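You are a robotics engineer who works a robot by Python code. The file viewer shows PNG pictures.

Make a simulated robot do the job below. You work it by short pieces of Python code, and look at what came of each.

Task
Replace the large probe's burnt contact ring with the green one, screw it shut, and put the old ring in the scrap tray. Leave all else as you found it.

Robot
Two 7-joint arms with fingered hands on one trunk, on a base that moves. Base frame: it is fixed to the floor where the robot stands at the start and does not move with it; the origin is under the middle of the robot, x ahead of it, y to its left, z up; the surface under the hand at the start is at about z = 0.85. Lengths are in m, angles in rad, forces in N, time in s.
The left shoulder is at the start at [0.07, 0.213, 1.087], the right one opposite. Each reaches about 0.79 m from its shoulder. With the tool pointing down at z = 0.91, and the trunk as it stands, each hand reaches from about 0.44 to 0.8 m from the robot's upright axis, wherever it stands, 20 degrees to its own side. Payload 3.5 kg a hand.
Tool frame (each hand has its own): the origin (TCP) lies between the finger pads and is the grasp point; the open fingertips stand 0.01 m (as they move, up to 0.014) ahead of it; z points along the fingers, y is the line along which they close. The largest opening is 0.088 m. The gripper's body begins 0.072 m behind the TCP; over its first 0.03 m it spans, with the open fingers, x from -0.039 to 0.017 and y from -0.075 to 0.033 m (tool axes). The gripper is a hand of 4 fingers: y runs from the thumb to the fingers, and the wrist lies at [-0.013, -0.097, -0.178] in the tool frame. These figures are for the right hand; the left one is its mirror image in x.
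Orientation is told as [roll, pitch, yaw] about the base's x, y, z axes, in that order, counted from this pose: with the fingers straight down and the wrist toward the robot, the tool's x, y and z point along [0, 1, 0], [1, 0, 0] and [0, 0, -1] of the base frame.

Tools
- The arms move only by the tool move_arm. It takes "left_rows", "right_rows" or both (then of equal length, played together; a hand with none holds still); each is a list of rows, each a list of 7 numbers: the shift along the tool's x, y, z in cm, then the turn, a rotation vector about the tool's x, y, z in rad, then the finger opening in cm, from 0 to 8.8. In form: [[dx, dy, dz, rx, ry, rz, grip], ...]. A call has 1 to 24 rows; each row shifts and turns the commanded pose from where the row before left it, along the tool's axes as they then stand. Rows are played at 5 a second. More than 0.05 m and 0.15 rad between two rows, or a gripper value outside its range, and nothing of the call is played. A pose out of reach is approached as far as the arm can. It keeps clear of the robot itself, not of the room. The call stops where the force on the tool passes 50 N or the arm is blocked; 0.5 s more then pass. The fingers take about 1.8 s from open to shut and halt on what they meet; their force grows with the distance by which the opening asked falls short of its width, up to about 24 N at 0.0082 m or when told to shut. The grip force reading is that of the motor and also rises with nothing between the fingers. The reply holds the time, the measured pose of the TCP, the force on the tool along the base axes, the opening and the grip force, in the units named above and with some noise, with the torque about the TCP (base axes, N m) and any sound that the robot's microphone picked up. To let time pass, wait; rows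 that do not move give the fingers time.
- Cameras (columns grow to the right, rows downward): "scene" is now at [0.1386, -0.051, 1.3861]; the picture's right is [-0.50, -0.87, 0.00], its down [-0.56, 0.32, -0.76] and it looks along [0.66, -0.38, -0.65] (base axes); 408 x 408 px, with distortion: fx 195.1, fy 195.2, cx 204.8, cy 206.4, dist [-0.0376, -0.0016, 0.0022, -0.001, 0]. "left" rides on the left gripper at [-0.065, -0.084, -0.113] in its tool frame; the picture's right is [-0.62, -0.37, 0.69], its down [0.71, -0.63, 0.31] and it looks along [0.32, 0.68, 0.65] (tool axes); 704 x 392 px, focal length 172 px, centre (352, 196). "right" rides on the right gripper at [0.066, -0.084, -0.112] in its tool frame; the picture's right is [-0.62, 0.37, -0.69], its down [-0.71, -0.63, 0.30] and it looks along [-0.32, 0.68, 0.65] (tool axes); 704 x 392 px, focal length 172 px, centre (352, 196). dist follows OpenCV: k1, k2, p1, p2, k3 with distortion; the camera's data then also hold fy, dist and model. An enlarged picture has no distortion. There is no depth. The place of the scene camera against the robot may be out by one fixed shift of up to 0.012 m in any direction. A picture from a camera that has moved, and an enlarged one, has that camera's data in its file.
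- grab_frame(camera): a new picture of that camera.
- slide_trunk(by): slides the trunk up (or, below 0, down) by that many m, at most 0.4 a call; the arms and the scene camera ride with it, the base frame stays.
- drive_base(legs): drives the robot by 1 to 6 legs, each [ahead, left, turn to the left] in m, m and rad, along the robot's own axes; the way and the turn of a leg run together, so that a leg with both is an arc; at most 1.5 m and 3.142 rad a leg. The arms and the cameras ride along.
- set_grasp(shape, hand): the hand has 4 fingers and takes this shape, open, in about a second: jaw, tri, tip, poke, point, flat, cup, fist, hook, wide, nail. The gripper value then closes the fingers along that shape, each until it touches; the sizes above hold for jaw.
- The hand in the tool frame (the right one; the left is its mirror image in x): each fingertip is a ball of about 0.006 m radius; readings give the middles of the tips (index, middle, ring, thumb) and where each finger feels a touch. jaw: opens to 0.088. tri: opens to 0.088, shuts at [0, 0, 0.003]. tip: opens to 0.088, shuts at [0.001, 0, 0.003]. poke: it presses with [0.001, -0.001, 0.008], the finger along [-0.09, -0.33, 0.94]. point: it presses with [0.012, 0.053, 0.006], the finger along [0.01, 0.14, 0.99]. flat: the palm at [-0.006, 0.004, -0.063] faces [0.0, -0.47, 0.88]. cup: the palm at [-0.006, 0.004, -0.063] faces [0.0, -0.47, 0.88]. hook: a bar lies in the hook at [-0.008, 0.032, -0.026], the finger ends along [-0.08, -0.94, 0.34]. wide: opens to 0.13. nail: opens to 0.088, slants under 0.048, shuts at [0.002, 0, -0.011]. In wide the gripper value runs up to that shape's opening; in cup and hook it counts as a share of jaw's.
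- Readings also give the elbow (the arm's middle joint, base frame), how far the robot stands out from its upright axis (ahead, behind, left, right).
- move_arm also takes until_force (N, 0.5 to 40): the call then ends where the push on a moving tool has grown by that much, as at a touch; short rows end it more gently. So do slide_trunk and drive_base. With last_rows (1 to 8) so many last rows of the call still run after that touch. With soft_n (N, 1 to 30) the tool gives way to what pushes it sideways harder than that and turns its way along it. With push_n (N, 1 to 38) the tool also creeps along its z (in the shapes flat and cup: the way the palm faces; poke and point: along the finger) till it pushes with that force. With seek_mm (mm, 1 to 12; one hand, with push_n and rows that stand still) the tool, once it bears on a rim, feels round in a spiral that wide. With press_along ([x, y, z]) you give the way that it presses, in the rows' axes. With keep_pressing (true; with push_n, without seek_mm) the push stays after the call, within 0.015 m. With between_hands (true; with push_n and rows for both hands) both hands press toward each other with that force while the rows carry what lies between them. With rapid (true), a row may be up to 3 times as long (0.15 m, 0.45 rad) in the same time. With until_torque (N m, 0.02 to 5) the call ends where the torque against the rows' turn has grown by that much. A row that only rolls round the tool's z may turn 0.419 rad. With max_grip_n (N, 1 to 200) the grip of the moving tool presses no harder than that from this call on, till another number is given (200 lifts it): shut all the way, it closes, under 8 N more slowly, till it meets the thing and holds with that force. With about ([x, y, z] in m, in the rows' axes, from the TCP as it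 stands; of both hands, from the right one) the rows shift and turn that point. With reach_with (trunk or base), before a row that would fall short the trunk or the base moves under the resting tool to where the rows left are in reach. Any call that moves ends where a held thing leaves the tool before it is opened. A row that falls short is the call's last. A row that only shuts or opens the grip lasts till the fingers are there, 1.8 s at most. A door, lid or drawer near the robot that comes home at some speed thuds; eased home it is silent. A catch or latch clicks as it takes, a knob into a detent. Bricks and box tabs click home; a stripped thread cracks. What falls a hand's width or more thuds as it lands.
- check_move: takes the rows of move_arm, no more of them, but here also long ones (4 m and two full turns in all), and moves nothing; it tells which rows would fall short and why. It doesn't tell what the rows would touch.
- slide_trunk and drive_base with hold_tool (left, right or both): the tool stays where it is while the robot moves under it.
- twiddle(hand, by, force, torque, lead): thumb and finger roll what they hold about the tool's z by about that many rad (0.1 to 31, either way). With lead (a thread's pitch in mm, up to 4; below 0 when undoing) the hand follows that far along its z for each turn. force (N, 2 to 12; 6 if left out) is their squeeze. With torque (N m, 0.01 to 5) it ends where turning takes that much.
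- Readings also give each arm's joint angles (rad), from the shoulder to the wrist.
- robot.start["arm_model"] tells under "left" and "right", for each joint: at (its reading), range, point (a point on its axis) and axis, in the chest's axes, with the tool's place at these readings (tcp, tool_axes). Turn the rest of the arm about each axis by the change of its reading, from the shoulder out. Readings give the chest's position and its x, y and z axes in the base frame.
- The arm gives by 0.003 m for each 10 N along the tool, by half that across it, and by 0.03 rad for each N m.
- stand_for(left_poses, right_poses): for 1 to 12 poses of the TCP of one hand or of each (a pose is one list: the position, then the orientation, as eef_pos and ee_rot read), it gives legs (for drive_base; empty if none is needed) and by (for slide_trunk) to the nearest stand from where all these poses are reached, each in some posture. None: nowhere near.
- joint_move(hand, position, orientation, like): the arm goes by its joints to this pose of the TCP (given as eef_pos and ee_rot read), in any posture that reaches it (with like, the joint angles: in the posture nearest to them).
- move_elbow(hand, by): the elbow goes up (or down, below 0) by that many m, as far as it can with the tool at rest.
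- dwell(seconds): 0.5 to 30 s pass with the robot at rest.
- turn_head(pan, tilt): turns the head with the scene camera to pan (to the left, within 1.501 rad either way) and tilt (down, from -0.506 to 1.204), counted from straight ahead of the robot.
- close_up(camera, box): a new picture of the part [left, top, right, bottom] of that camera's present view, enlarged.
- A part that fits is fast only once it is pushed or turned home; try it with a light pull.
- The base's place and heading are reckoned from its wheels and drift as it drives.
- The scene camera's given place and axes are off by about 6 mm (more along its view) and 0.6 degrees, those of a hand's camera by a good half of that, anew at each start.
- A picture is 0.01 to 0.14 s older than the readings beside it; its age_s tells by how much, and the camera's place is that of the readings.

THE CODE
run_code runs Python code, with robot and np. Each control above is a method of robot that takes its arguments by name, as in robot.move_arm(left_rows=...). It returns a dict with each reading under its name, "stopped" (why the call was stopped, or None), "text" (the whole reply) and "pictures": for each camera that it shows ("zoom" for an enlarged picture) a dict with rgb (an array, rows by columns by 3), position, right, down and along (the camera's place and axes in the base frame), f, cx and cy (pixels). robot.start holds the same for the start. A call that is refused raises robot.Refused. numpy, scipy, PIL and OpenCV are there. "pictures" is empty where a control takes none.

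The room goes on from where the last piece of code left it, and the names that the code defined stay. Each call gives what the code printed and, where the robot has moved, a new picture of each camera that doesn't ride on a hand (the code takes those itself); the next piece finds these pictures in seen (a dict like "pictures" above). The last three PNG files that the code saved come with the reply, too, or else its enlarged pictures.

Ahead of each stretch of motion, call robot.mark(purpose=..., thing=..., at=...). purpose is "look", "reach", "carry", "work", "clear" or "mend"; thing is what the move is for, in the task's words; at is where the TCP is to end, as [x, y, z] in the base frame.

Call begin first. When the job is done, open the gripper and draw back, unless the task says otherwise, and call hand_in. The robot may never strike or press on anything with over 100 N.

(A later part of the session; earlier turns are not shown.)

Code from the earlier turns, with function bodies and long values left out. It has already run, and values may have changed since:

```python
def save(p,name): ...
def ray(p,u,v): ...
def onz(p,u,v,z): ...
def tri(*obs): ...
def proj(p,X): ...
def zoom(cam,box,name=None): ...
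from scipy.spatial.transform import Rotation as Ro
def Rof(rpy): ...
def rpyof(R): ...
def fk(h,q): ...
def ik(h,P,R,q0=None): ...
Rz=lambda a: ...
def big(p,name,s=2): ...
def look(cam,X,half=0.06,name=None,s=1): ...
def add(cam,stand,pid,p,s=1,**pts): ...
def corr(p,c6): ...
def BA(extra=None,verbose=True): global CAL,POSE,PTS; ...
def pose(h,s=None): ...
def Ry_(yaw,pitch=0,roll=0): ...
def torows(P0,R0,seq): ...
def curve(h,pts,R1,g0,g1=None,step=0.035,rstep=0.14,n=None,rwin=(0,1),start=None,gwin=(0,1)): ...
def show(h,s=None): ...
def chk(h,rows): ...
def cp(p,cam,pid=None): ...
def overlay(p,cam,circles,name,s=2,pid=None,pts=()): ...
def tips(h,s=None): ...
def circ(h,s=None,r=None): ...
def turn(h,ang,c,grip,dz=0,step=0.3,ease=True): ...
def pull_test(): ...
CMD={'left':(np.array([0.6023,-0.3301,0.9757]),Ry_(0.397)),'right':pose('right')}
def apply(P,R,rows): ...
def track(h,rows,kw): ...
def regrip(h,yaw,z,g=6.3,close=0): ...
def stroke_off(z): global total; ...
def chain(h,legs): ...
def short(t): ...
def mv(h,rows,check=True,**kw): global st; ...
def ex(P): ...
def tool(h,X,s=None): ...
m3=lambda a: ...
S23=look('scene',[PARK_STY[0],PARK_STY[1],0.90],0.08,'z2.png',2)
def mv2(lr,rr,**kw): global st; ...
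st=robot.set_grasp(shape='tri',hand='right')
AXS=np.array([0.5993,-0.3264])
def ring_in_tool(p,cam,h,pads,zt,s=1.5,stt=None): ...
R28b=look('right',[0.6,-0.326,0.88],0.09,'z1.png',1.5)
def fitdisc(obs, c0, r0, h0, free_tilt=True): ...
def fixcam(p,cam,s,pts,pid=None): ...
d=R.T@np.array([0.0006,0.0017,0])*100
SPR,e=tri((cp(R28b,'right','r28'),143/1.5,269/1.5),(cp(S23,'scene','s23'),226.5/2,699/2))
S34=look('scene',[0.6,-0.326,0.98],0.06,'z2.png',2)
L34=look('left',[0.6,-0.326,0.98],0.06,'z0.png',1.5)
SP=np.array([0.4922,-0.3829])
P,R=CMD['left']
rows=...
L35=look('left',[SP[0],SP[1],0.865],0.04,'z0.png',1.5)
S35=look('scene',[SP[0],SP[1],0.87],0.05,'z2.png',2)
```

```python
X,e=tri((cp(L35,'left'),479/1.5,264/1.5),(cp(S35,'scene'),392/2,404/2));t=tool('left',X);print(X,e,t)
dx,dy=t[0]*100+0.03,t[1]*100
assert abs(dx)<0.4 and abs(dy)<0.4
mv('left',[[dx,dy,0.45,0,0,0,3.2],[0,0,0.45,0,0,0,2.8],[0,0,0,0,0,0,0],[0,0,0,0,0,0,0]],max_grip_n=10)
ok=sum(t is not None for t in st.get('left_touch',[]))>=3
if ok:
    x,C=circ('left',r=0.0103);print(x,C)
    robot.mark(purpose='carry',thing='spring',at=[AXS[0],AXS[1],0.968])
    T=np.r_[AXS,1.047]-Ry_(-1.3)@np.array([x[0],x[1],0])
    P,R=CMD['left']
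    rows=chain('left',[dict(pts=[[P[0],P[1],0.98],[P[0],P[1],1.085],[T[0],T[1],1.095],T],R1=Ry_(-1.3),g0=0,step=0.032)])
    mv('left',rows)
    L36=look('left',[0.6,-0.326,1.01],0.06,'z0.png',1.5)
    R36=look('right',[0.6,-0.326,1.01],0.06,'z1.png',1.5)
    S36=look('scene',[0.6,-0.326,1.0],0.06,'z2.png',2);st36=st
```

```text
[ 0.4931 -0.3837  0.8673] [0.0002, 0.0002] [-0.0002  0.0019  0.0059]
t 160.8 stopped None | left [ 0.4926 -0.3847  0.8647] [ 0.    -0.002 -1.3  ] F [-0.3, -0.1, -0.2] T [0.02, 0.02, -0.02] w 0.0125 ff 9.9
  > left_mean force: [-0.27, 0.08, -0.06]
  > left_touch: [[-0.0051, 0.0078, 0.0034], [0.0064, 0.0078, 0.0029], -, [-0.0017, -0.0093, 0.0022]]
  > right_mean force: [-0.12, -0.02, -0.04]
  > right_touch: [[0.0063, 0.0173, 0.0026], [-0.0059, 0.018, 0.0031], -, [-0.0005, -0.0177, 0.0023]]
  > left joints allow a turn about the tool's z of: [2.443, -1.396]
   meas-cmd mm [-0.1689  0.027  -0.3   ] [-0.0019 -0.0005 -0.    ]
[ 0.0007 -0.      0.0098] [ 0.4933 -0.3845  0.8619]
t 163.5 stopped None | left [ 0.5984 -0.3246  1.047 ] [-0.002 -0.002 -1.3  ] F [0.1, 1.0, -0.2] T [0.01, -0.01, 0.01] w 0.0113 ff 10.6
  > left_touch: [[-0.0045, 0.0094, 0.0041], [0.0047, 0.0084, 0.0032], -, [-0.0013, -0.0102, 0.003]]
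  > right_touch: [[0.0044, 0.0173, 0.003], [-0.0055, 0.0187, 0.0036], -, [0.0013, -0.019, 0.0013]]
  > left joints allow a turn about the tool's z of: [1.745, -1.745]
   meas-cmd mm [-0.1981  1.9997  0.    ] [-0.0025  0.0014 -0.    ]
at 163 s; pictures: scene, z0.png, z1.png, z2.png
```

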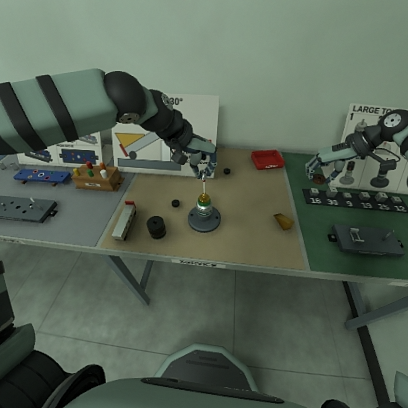

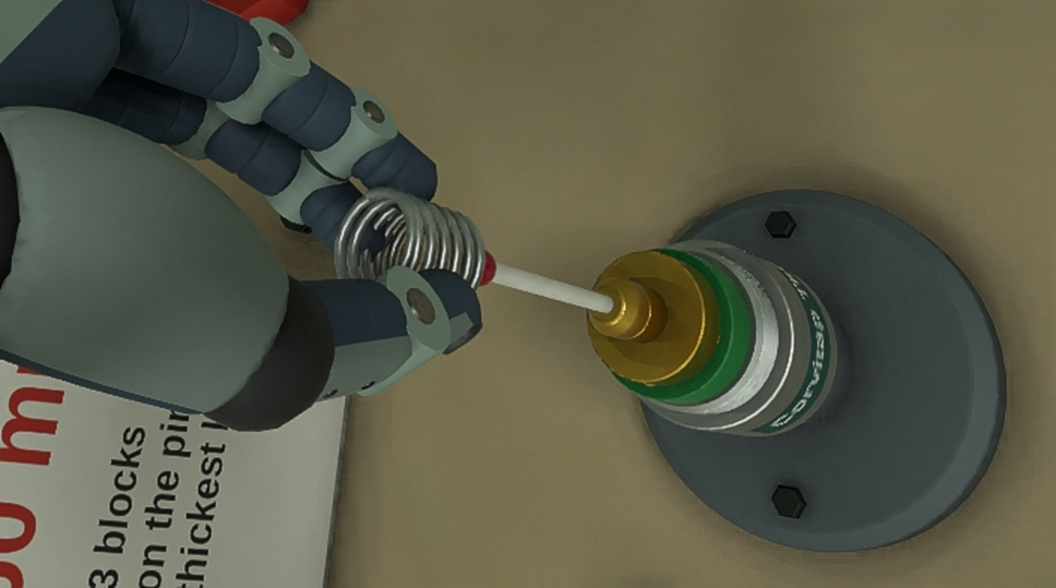

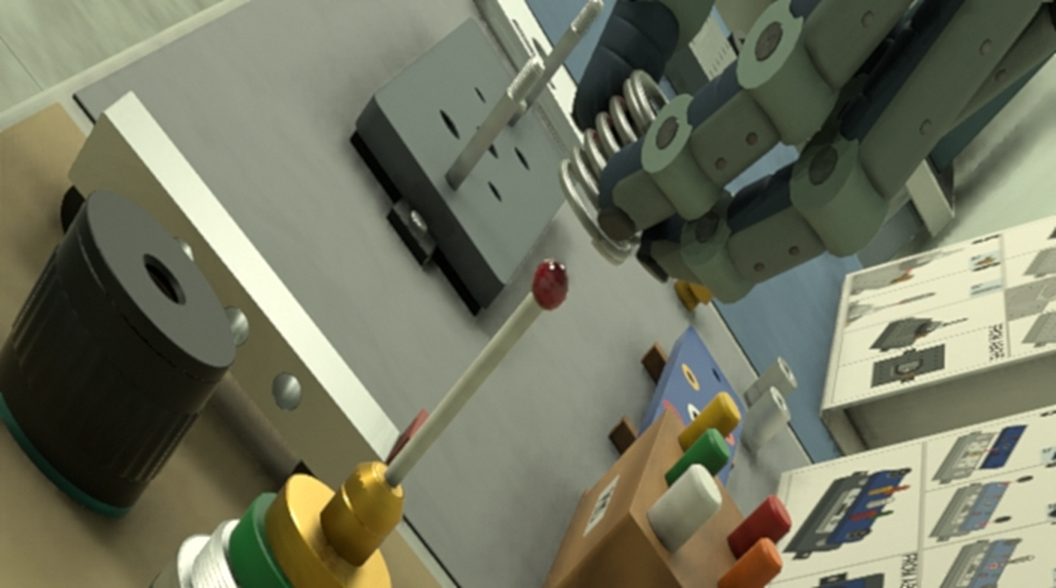

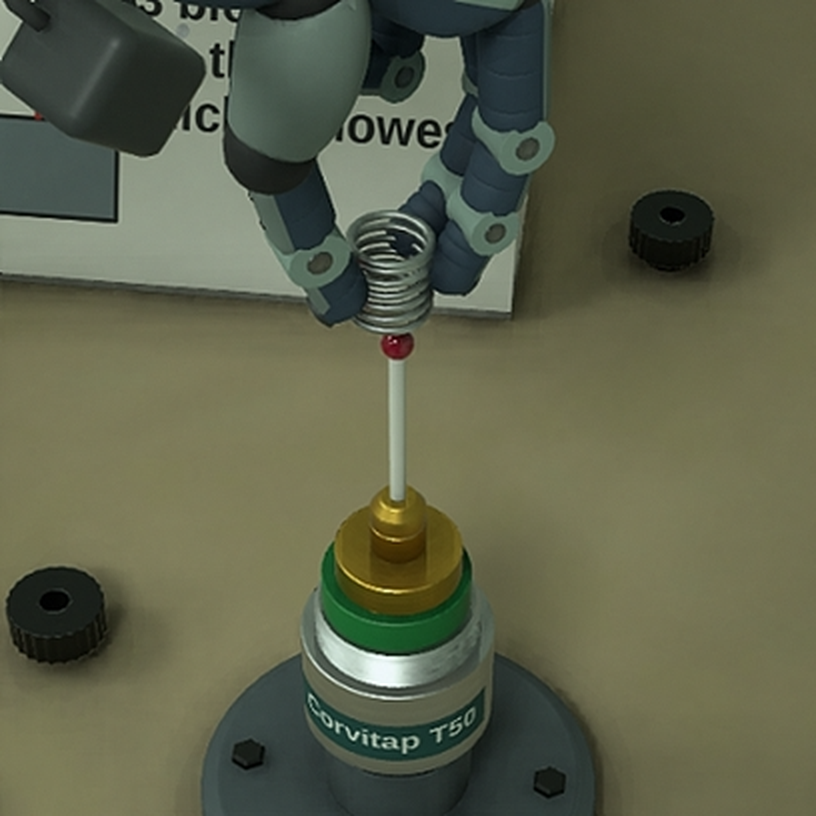

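```python
P,R=CMD['left']
rows=curve('left',[[P[0]+0.0006,P[1]-0.0012,1.03],[P[0]+0.0006,P[1]-0.0012,0.990]],R,0,start=CMD['left'],step=0.015)
mv('left',rows,max_grip_n=6)
e=np.array([0.5990,-0.3262])-np.array(st['left_eef_pos'][:2]);print(e)
d=R.T@np.r_[e,0]*100*0.8
assert np.abs(e).max()<0.004
mv('left',[[float(d[0]),float(d[1]),0.2,0,0,0,0]]+[[0,0,0.3,0,0,0,0]]*8,until_force=2.5)
L37=look('left',[0.6,-0.326,0.97],0.045,'z0.png',1.5)
R37=look('right',[0.6,-0.326,0.97],0.055,'z1.png',1.5)
S37=look('scene',[0.6,-0.326,0.99],0.06,'z2.png',2)
```

```text
t 164.8 stopped None | left [ 0.5997 -0.3277  0.9877] [-0.002 -0.002 -1.3  ] F [-0.6, 0.8, -0.1] T [-0.03, -0.01, -0.01] w 0.0125 ff 5.9
  > left_touch: [[-0.0052, 0.0077, 0.003], [0.0066, 0.0085, 0.0027], -, [-0.0002, -0.0101, 0.0032]]
  > right_touch: [[0.0042, 0.0169, 0.0025], [-0.0062, 0.0181, 0.0032], -, [-0.0002, -0.0187, 0.0026]]
  > left joints allow a turn about the tool's z of: [1.92, -1.745]
   meas-cmd mm [ 0.5019  0.0997 -2.3   ] [-0.0025  0.0014 -0.    ]
[-0.0007  0.0015]
t 167.3 stopped stopped in row 9 (left hand): the force on the tool changed by as much as was asked; the commanded pose now lies on the row's line, as far along as the tool got | left [ 0.6001 -0.3253  0.968 ] [-0.002 -0.002 -1.3  ] F [0.7, -0.8, 1.2] T [-0.01, -0.02, 0.02] w 0.0115 ff 6.1
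  > left_touch: [[-0.005, 0.0083, 0.0044], [0.0059, 0.0076, 0.003], -, [-0.0013, -0.0101, 0.0034]]
  > right_touch: [[0.0051, 0.0175, 0.0033], [-0.0056, 0.0182, 0.0037], -, [0.0003, -0.0189, 0.0026]]
  > left joints allow a turn about the tool's z of: [1.92, -1.92]
  > stopped in row 9 (left hand): the force on the tool changed by as much as was asked; the commanded pose now lies on the row's line, as far along as the tool got
   meas-cmd mm [0. 0. 0.] [0. 0. 0.]
at 167 s; pictures: scene, z0.png, z1.png, z2.png
```

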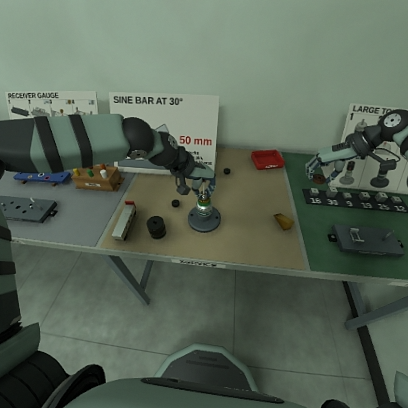

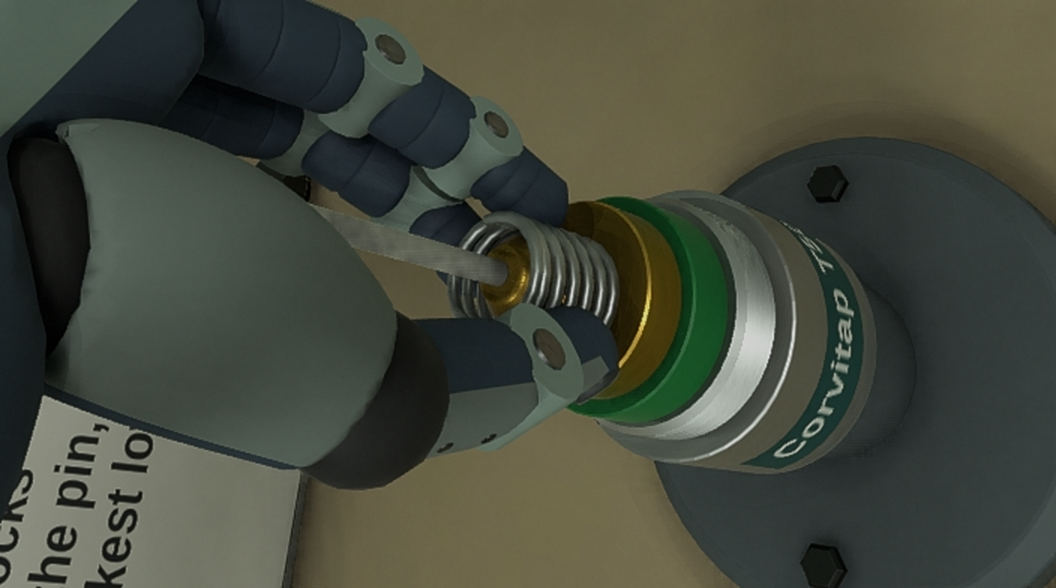

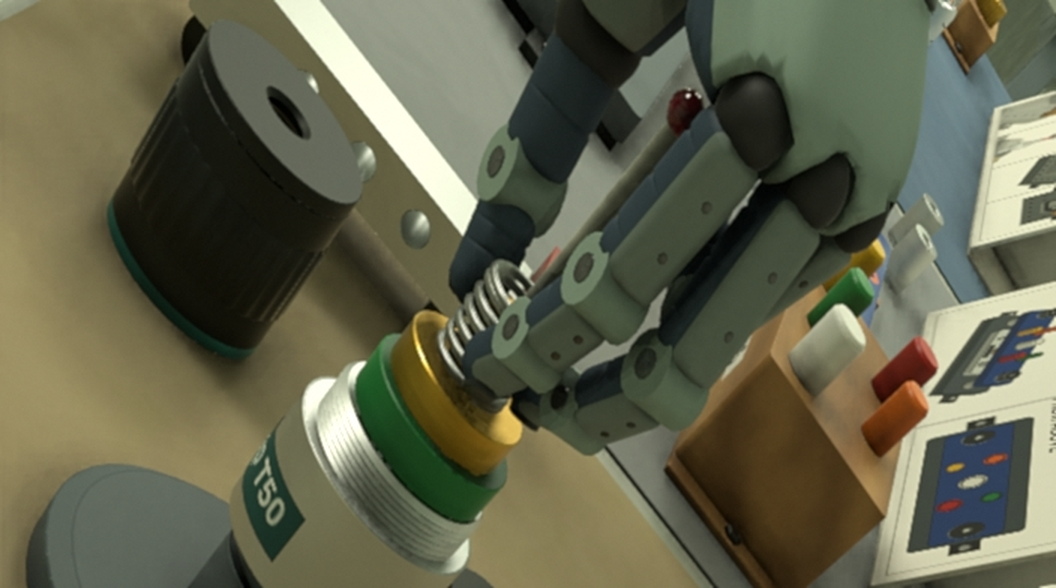

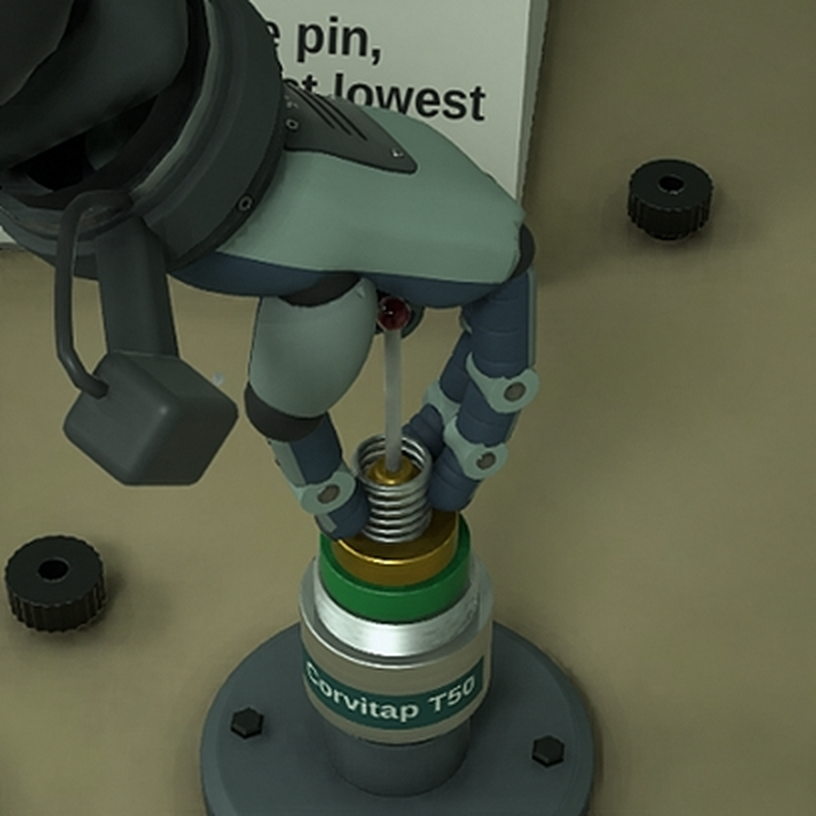

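```python
Sc=look('scene',[0.592,-0.173,0.89],0.05,'z1.png',2)
robot.mark(purpose='clear',thing='spring',at=[0.6,-0.3253,1.04])
mv('left',[[0,0,0,0,0,0,3.6],[0,0,-1.2,0,0,0,3.8],[0,0,-3.0,0,0,0,4.2],[0,0,-3.2,0,0,0,4.6]])
CP=np.array([0.5925,-0.1725])
robot.mark(purpose='reach',thing="large probe's cap",at=[CP[0],CP[1],0.892])
P,R=CMD['left']
mv('left',curve('left',[[P[0],P[1]+0.02,1.06],[CP[0],CP[1],1.06],[CP[0],CP[1],0.98],[CP[0],CP[1],0.922]],Ry_(-0.6),4.6,6.8,start=CMD['left'],step=0.033,gwin=(0.1,0.8)))
L38=look('left',[CP[0],CP[1],0.89],0.055,'z0.png',1.5)
R38=look('right',[CP[0],CP[1],0.89],0.055,'z1.png',1.5)
S38=look('scene',[0.6,-0.326,0.965],0.05);big(S38,'z2.png',2.5)
```

```text
t 169.9 stopped None | left [ 0.5996 -0.327   1.0415] [-0.002 -0.002 -1.3  ] F [-0.6, 0.2, 0.2] T [-0.02, 0.02, 0.04] w 0.0452 ff 0.1
  > right_touch: [[0.0049, 0.0178, 0.0031], [-0.0058, 0.0178, 0.0021], -, [0.0001, -0.0185, 0.002]]
  > left joints allow a turn about the tool's z of: [1.745, -1.745]
   meas-cmd mm [-0.603  -1.8822 -0.4997] [0. 0. 0.]
t 172.3 stopped None | left [ 0.5918 -0.1733  0.9225] [-0.002 -0.001 -0.6  ] F [-0.3, -1.0, 0.0] T [-0.03, -0.04, 0.04] w 0.07 ff 0.0
  > right_touch: [[0.0061, 0.0166, 0.0031], [-0.0061, 0.0179, 0.0039], -, [0.0003, -0.0183, 0.0022]]
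  > left joints allow a turn about the tool's z of: [3.491, -3.665]
   meas-cmd mm [-0.7 -0.8  0.5] [-0.0022  0.0003 -0.    ]
at 172 s; pictures: scene, z0.png, z1.png, z2.png
```

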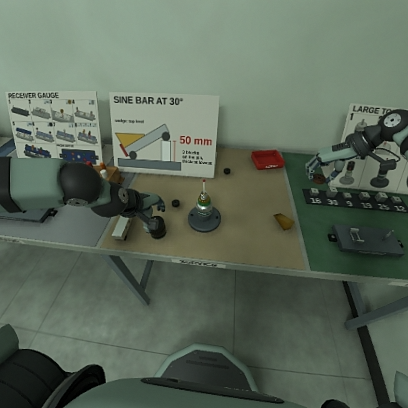

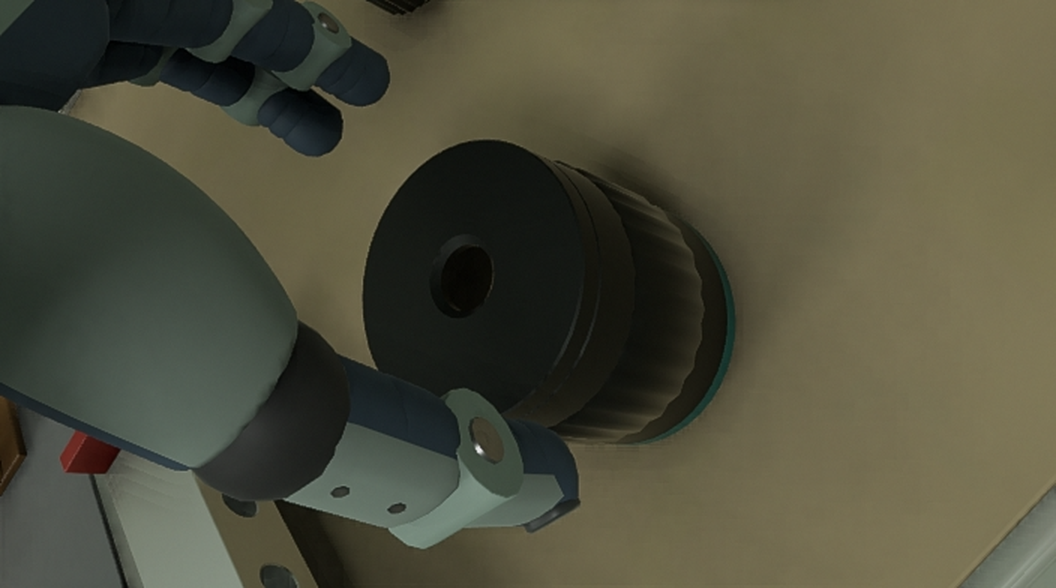

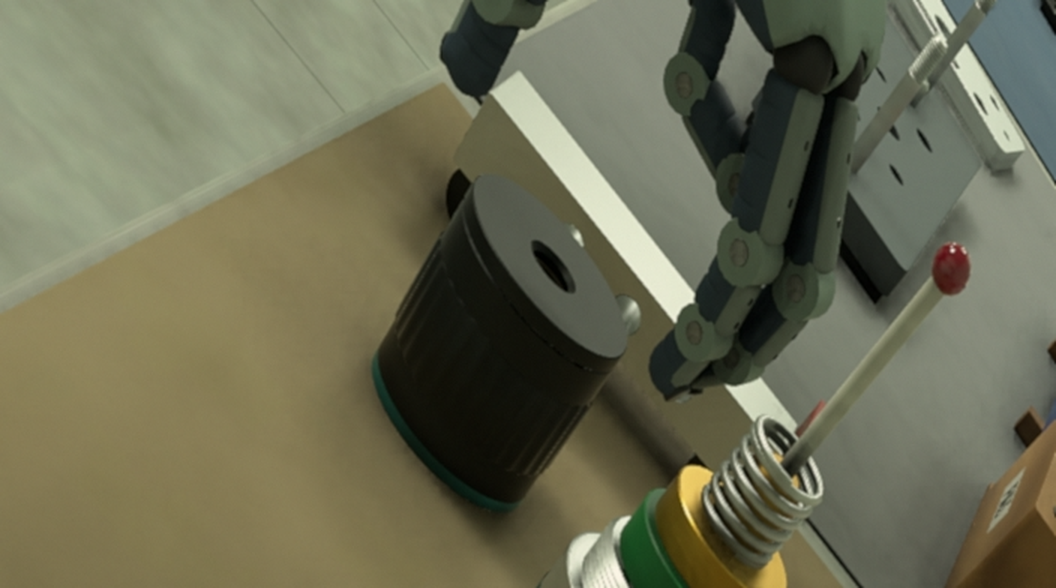

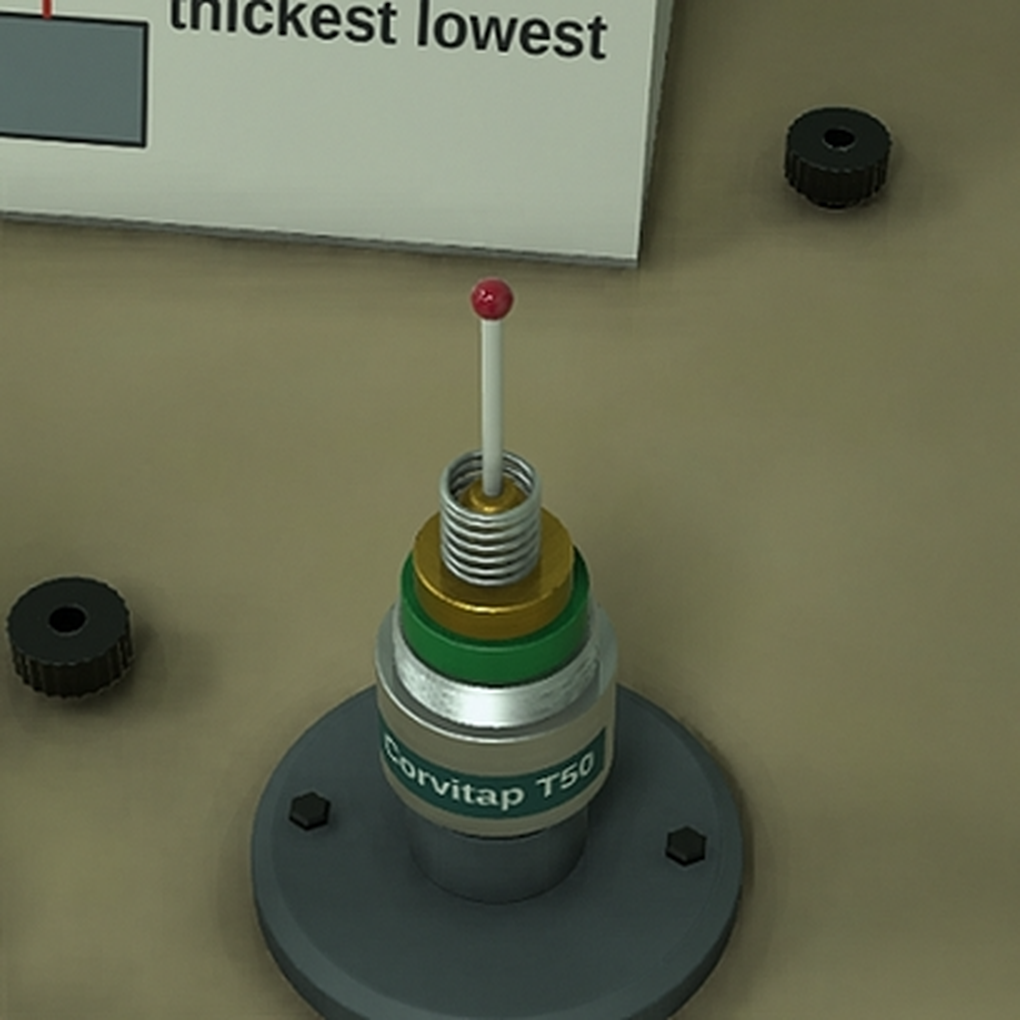

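```python
X,e=tri((cp(L38,'left'),461/1.5,276/1.5),(cp(R38,'right','r28'),553/1.5,266/1.5));t=tool('left',X);print(X,e,t)
dx,dy=t[0]*100+0.03,t[1]*100;dz=(st['left_eef_pos'][2]-(X[2]-0.0105))*100
print(dx,dy,dz);assert abs(dx)<0.6 and abs(dy)<0.6 and 2.5<dz<3.6
mv('left',[[dx,dy,dz*0.4,0,0,0,6.6],[0,0,dz*0.4,0,0,0,6.4],[0,0,dz*0.2,0,0,0,6.2],[0,0,0,0,0,0,6.0],[0,0,0,0,0,0,0],[0,0,0,0,0,0,0]],max_grip_n=200)
print(circ('left'))
L39=look('left',[CP[0],CP[1],0.88],0.055,'z0.png',1.5)
R39=look('right',[CP[0],CP[1],0.89],0.055,'z1.png',1.5);cap_top_park=X;st39=st
```

```text
[ 0.59   -0.1707  0.9044] [0.0001, 0.0001] [ 0.0012 -0.003   0.0181]
0.14838954287777273 -0.29665928866388125 2.8571236577795034
t 175.1 stopped None | left [ 0.5891 -0.1711  0.8945] [-0.001 -0.003 -0.604] F [-0.5, 0.4, -0.3] T [0.03, -0.03, -0.02] w 0.0386 ff 16.5
  > left_mean force: [0.28, 0.03, 0.16]
  > left_touch: [[-0.0063, 0.0254, 0.0027], [0.0073, 0.0254, 0.0033], -, [-0.0012, -0.024, 0.002]]
  > right_mean force: [-0.09, 0.14, -0.26]
  > right_touch: [[0.006, 0.0167, 0.0031], [-0.0061, 0.0177, 0.0031], -, [0.0001, -0.0185, 0.0024]]
  > left joints allow a turn about the tool's z of: [3.491, -4.014]
   meas-cmd mm [-1.7894 -1.4998  1.0712] [-0.0025 -0.0019 -0.004 ]
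(array([0.0005, 0.0011, 0.0252]), array([ 0.5903, -0.1713,  0.8918]))
at 175 s; pictures: scene, z0.png, z1.png
```

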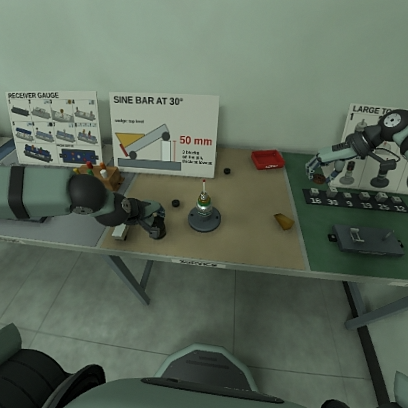

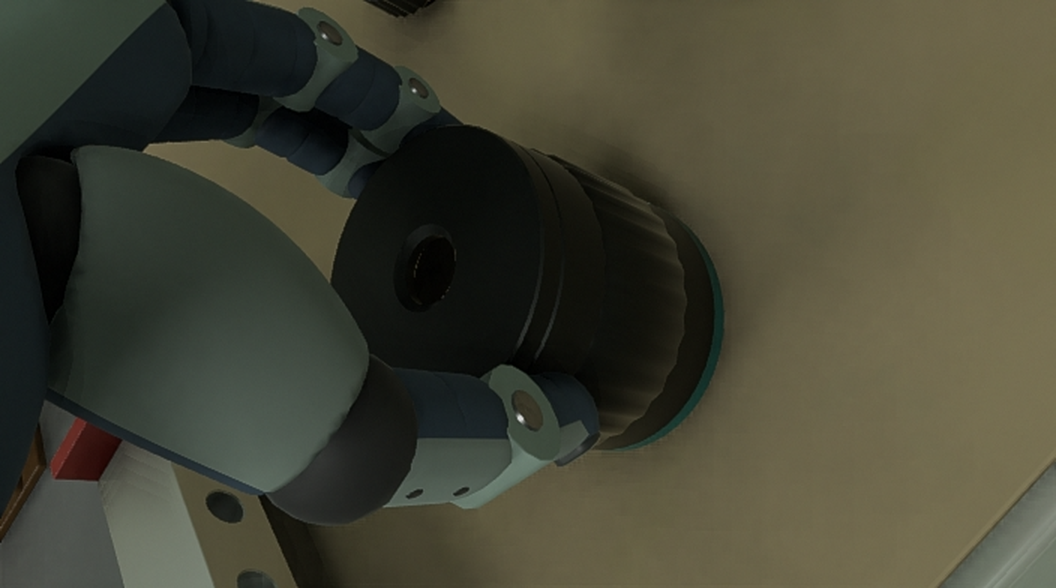

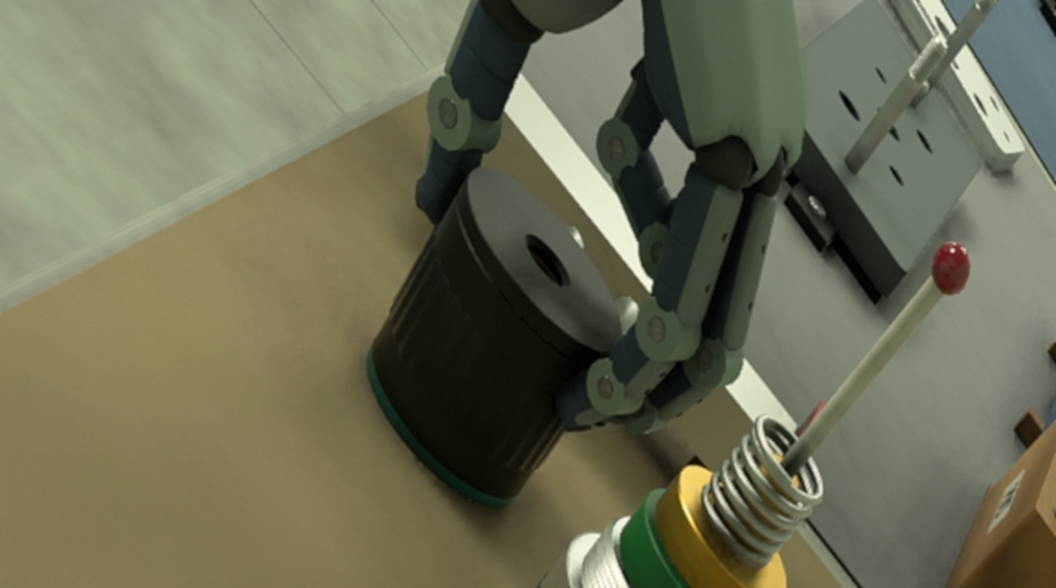

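```python
robot.mark(purpose='carry',thing="large probe's cap",at=[AXS[0],AXS[1],0.975])
P,R=CMD['left']
T=np.array([0.5994,-0.3263])
rows=chain('left',[dict(pts=[[P[0],P[1],1.0],[P[0],P[1]-0.01,1.115],[T[0],T[1]+0.03,1.115],[T[0],T[1],1.088]],R1=Ry_(-0.05),g0=0,step=0.035),
  dict(pts=[[T[0],T[1],1.04]],R1=Ry_(0.36),g0=0,n=5)])
cur=CMD['left']
for r in rows:
    cur=apply(*cur,[r]);print(cur[0],round(rpyof(cur[1])[2],2),round(np.linalg.norm(cur[0][:2]-T),3))
chk('left',rows)
```

```text
[ 0.5909 -0.1697  0.9096] -0.57 0.157
[ 0.5909 -0.1709  0.9419] -0.51 0.156
[ 0.5911 -0.1742  0.974 ] -0.46 0.152
[ 0.5915 -0.1806  1.0056] -0.4 0.146
[ 0.5921 -0.1915  1.036 ] -0.34 0.135
[ 0.5931 -0.2084  1.0634] -0.28 0.118
[ 0.5946 -0.2321  1.0851] -0.23 0.094
[ 0.5964 -0.2615  1.0979] -0.17 0.065
[ 0.5982 -0.2935  1.1002] -0.11 0.033
[ 0.5992 -0.3168  1.0941] -0.07 0.009
[ 0.5994 -0.3263  1.088 ] -0.05 0.0
[ 0.5994 -0.3263  1.082 ] 0.0 0.0
[ 0.5994 -0.3263  1.07  ] 0.1 0.0
[ 0.5994 -0.3263  1.058 ] 0.21 0.0
[ 0.5994 -0.3263  1.046 ] 0.31 0.0
[ 0.5994 -0.3263  1.04  ] 0.36 0.0
every row is in reach
left fingertips at the last pose, as now bent (base frame): [[0.627, -0.325, 1.037], [0.621, -0.31, 1.037], [0.585, -0.31, 1.092], [0.572, -0.338, 1.038]]
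at 175 s; pictures: scene
```

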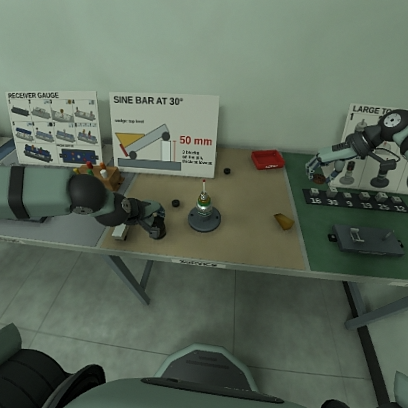

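```python
mv('left',rows)
print(circ('left'))
L40=look('left',[0.6,-0.326,1.01],0.06,'z0.png',1.5)
R40=look('right',[0.6,-0.326,0.99],0.07,'z1.png',1.5)
S40=look('scene',[0.6,-0.326,0.98],0.06,'z2.png',2);st40=st
```

```text
t 178.7 stopped None | left [ 0.5991 -0.3293  1.0402] [ 0.    -0.004  0.357] F [-0.6, 0.4, -1.7] T [0.0, 0.02, -0.02] w 0.0375 ff 23.9
  > left_touch: [[-0.0064, 0.0247, 0.0032], [0.0074, 0.0255, 0.0024], -, [-0.0023, -0.0241, 0.0038]]
  > right_touch: [[0.0053, 0.0175, 0.0024], [-0.0059, 0.018, 0.0034], -, [-0.0004, -0.0197, 0.0018]]
  > left joints allow a turn about the tool's z of: [3.316, 0.0]
   meas-cmd mm [-0.3 -3.   0.2] [ 0.0014 -0.0037 -0.003 ]
(array([0.0019, 0.0008, 0.0253]), array([ 0.5992, -0.3272,  1.0371]))
at 179 s; pictures: scene, z0.png, z1.png, z2.png
```

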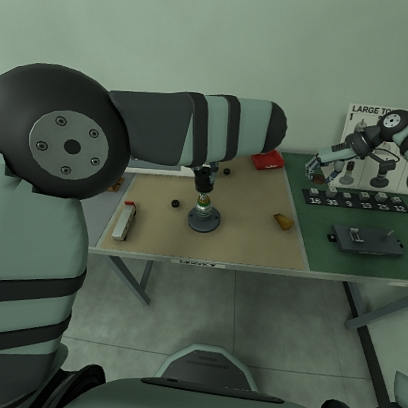

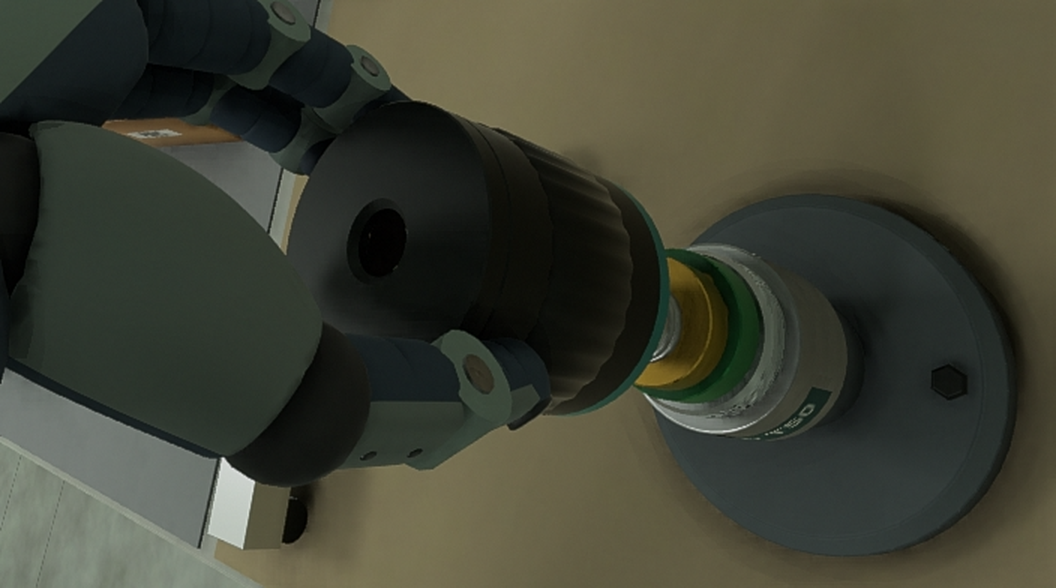

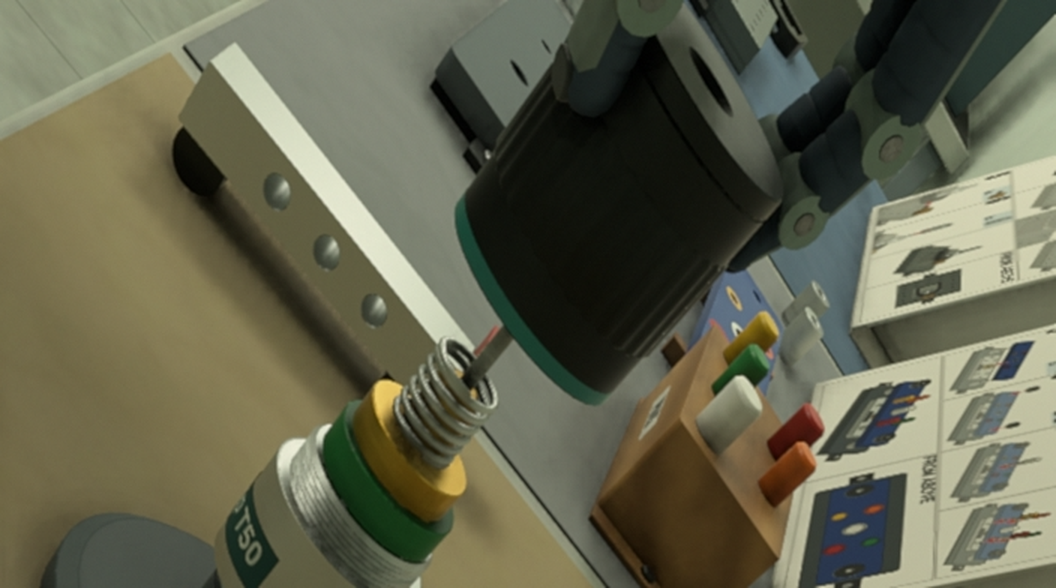

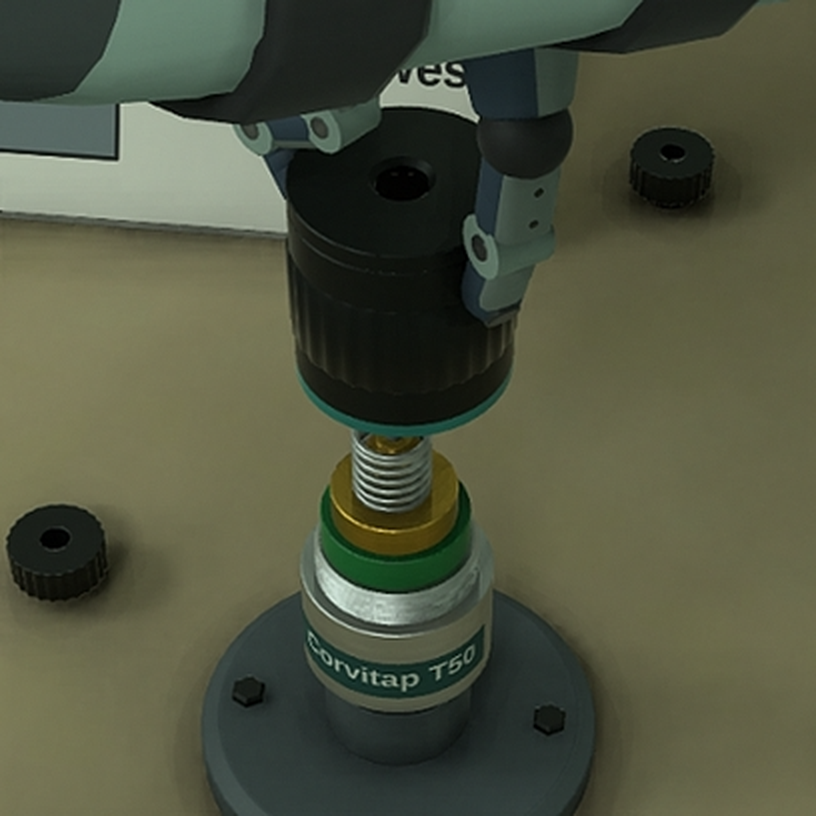

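```python
ql=fixcam(L40,'left',1.5,dict(boltR=(947,381)))
qs=fixcam(S40,'scene',2,dict(boltL=(248,690),boltR=(549,718),nut1=(55,538),nut2=(673,152)))
qr=cp(R40,'right','r28')
print(tri((ql,376/1.5,240/1.5),(qs,402/2,177/2),(qr,711/1.5,82/1.5)))
x=fitdisc([(ql,1.5,0,[(288,255),(300,190),(340,135),(400,102),(460,120),(487,190),(484,260)]),(ql,1.5,1,[(645,207),(667,260),(660,330),(620,390),(580,412)]),
 (qs,2,0,[(288,185),(310,230),(400,260),(410,107),(460,120)]),(qs,2,1,[(300,385),(340,420),(405,437),(470,420),(508,385)]),
 (qr,1.5,0,[(670,70),(700,130),(745,185),(778,195)]),(qr,1.5,1,[(456,225),(480,290),(520,345),(565,390),(592,405)])],[0.599,-0.328,1.05],0.025,0.0555)
n=np.r_[x[3:5],1];hb=x[:3]-x[6]*n;print('bottom',hb,hb[:2]-PTS['pbase'][:2],'top',x[:2]-PTS['pbase'][:2])
A=PTS['pbase']
overlay(R40,'right',[(np.r_[A[:2],hb[2]],0.025),(np.r_[A[:2],x[2]],0.025),(A,0.021)],'z1.png',1.5,'r28')
```

```text
(array([ 0.5977, -0.3278,  1.0499]), [0.0005, 0.0004, 0.0009])
fit [ 0.5973 -0.328   1.0495 -0.0352  0.0051  0.0253  0.0542] rms 1.8993280858441177
bottom [ 0.5992 -0.3283  0.9952] [-0.0002 -0.002 ] top [-0.0021 -0.0017]
at 179 s; pictures: z1.png
```

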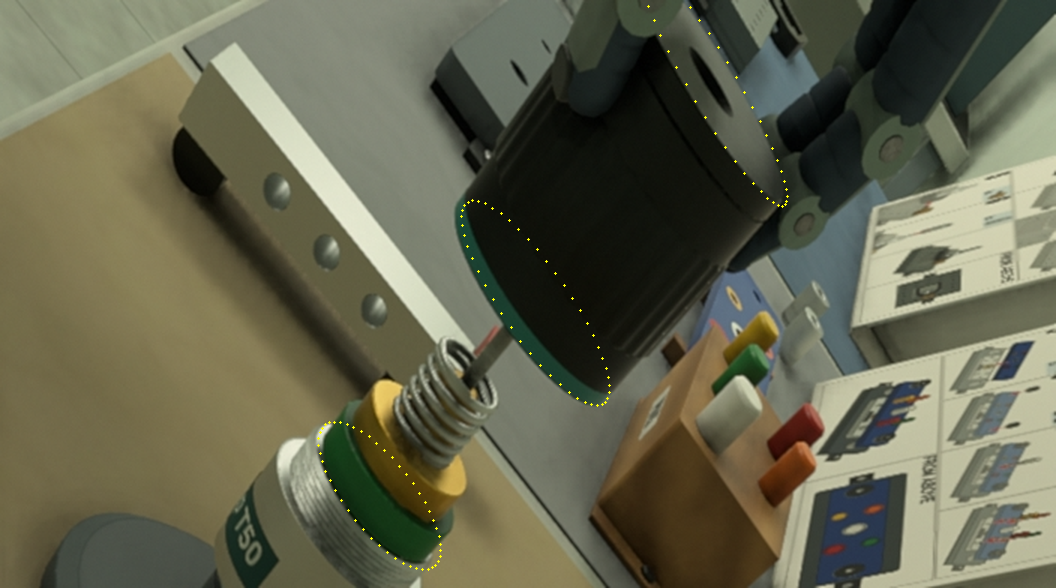

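```python
P,R=CMD['left']
R1=Ro.from_rotvec([0.003,0.025,0]).as_matrix()@R
P1=P+np.array([0.0003+0.0011,0.0019,-0.012])
rows=torows(P,R,[(P1,R1,0)]+[(P1-[0,0,z],R1,0) for z in(0.012,0.024,0.034)])
mv('left',rows,until_force=4)
print(circ('left'))
R41=look('right',[0.6,-0.326,0.96],0.06,'z1.png',1.5)
S41=look('scene',[0.6,-0.326,0.96],0.06,'z2.png',2)
overlay(R41,'right',[(np.r_[A[:2],st['left_eef_pos'][2]-0.045],0.025),(np.r_[A[:2],st['left_eef_pos'][2]+0.0093],0.025)],'z1.png',1.5,'r28')
qs=fixcam(S41,'scene',2,{})
overlay(S41,'scene',[(np.r_[A[:2],st['left_eef_pos'][2]-0.045],0.025),(np.r_[A[:2],st['left_eef_pos'][2]+0.0093],0.025),(A-[0,0,0.0115],0.025)],'z2.png',2,'s28')
```

```text
t 181.2 stopped None | left [ 0.5995 -0.326   0.9931] [0.01  0.019 0.358] F [0.0, 0.1, -1.5] T [-0.02, 0.03, -0.03] w 0.0375 ff 24.0
  > left_touch: [[-0.0056, 0.0242, 0.0029], [0.0069, 0.025, 0.0027], -, [0.0001, -0.0243, 0.0016]]
  > right_touch: [[0.0054, 0.017, 0.0023], [-0.0057, 0.0182, 0.0026], -, [-0.0001, -0.0192, 0.0021]]
  > left joints allow a turn about the tool's z of: [3.491, 0.0]
   meas-cmd mm [-1.3 -1.6 -0.9] [-0.0003 -0.0037 -0.0021]
(array([0.0022, 0.0005, 0.0249]), array([ 0.5992, -0.3238,  0.9907]))
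at 181 s; pictures: scene, z1.png, z2.png
```

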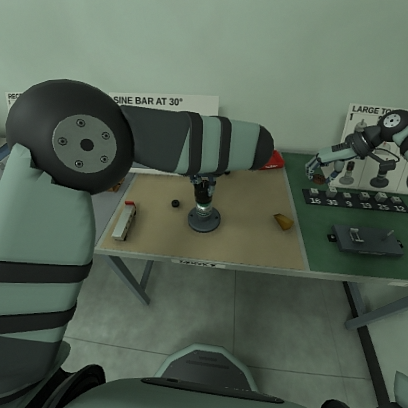

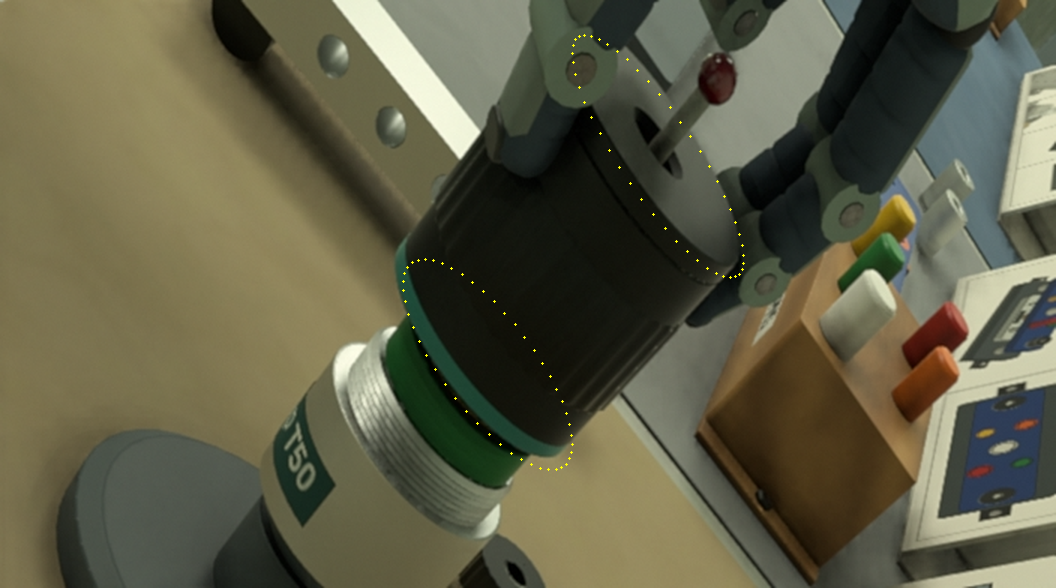

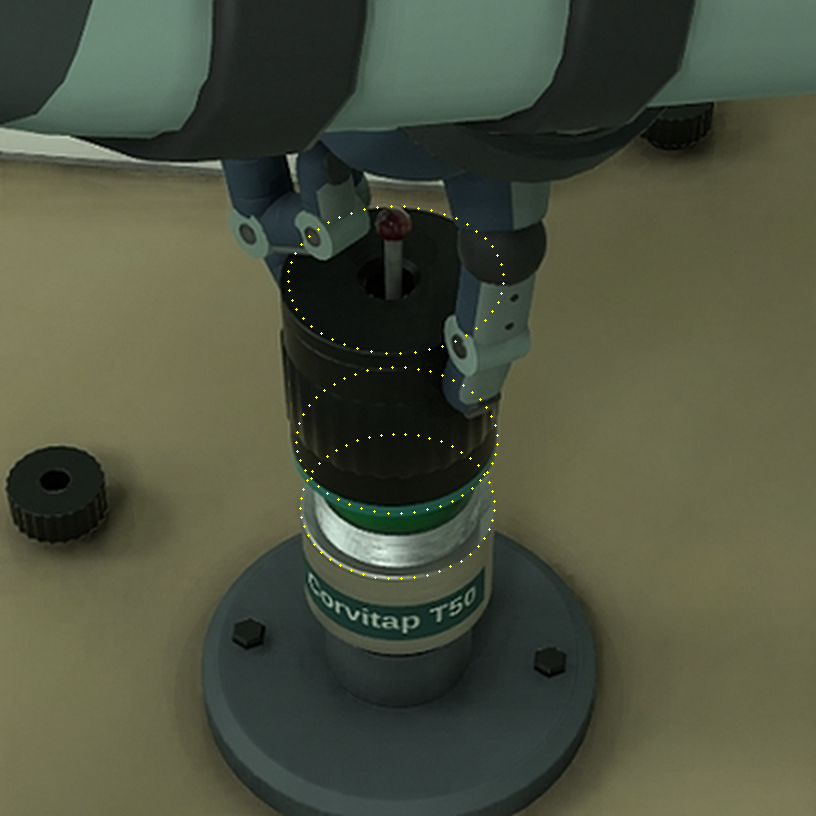

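```python
P,R=CMD['left']
P1=P+np.array([0.0,-0.0012,-0.003])
rows=torows(P,R,[(P1,R,0)]+[(P1-[0,0,0.003*k],R,0) for k in range(1,9)])
mv('left',rows,until_force=4)
print(circ('left'))
R42=look('right',[0.6,-0.326,0.95],0.06)
S42=look('scene',[0.6,-0.326,0.95],0.06)
def ov(Rp,Sp,zb):
    overlay(Rp,'right',[(np.r_[A[:2],zb],0.025),(np.r_[A[:2],zb+0.0542],0.025)],'z1.png',1.5,'r28')
    overlay(Sp,'scene',[(np.r_[A[:2],zb],0.025),(np.r_[A[:2],zb+0.0542],0.025)],'z2.png',2,'s28')
ov(R42,S42,st['left_eef_pos'][2]-0.045)
```

```text
t 183.5 stopped stopped in row 9 (left hand): the force on the tool changed by as much as was asked; the commanded pose now lies on the row's line, as far along as the tool got | left [ 0.6012 -0.3268  0.9745] [0.011 0.016 0.356] F [-0.1, -1.6, 0.5] T [0.06, -0.1, -0.03] w 0.0378 ff 23.7
  > left_touch: [[-0.0061, 0.0249, 0.0023], [0.0073, 0.0251, 0.0029], -, [-0.0002, -0.0243, 0.0023]]
  > right_touch: [[0.0059, 0.0174, 0.0032], [-0.0066, 0.0189, 0.0017], -, [-0.0005, -0.0189, 0.0027]]
  > left joints allow a turn about the tool's z of: [3.491, 0.0]
  > stopped in row 9 (left hand): the force on the tool changed by as much as was asked; the commanded pose now lies on the row's line, as far along as the tool got
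   meas-cmd mm [0. 0. 0.] [0. 0. 0.]
(array([0.001 , 0.0008, 0.0251]), array([ 0.6016, -0.3256,  0.972 ]))
at 184 s; pictures: scene, z1.png, z2.png
```

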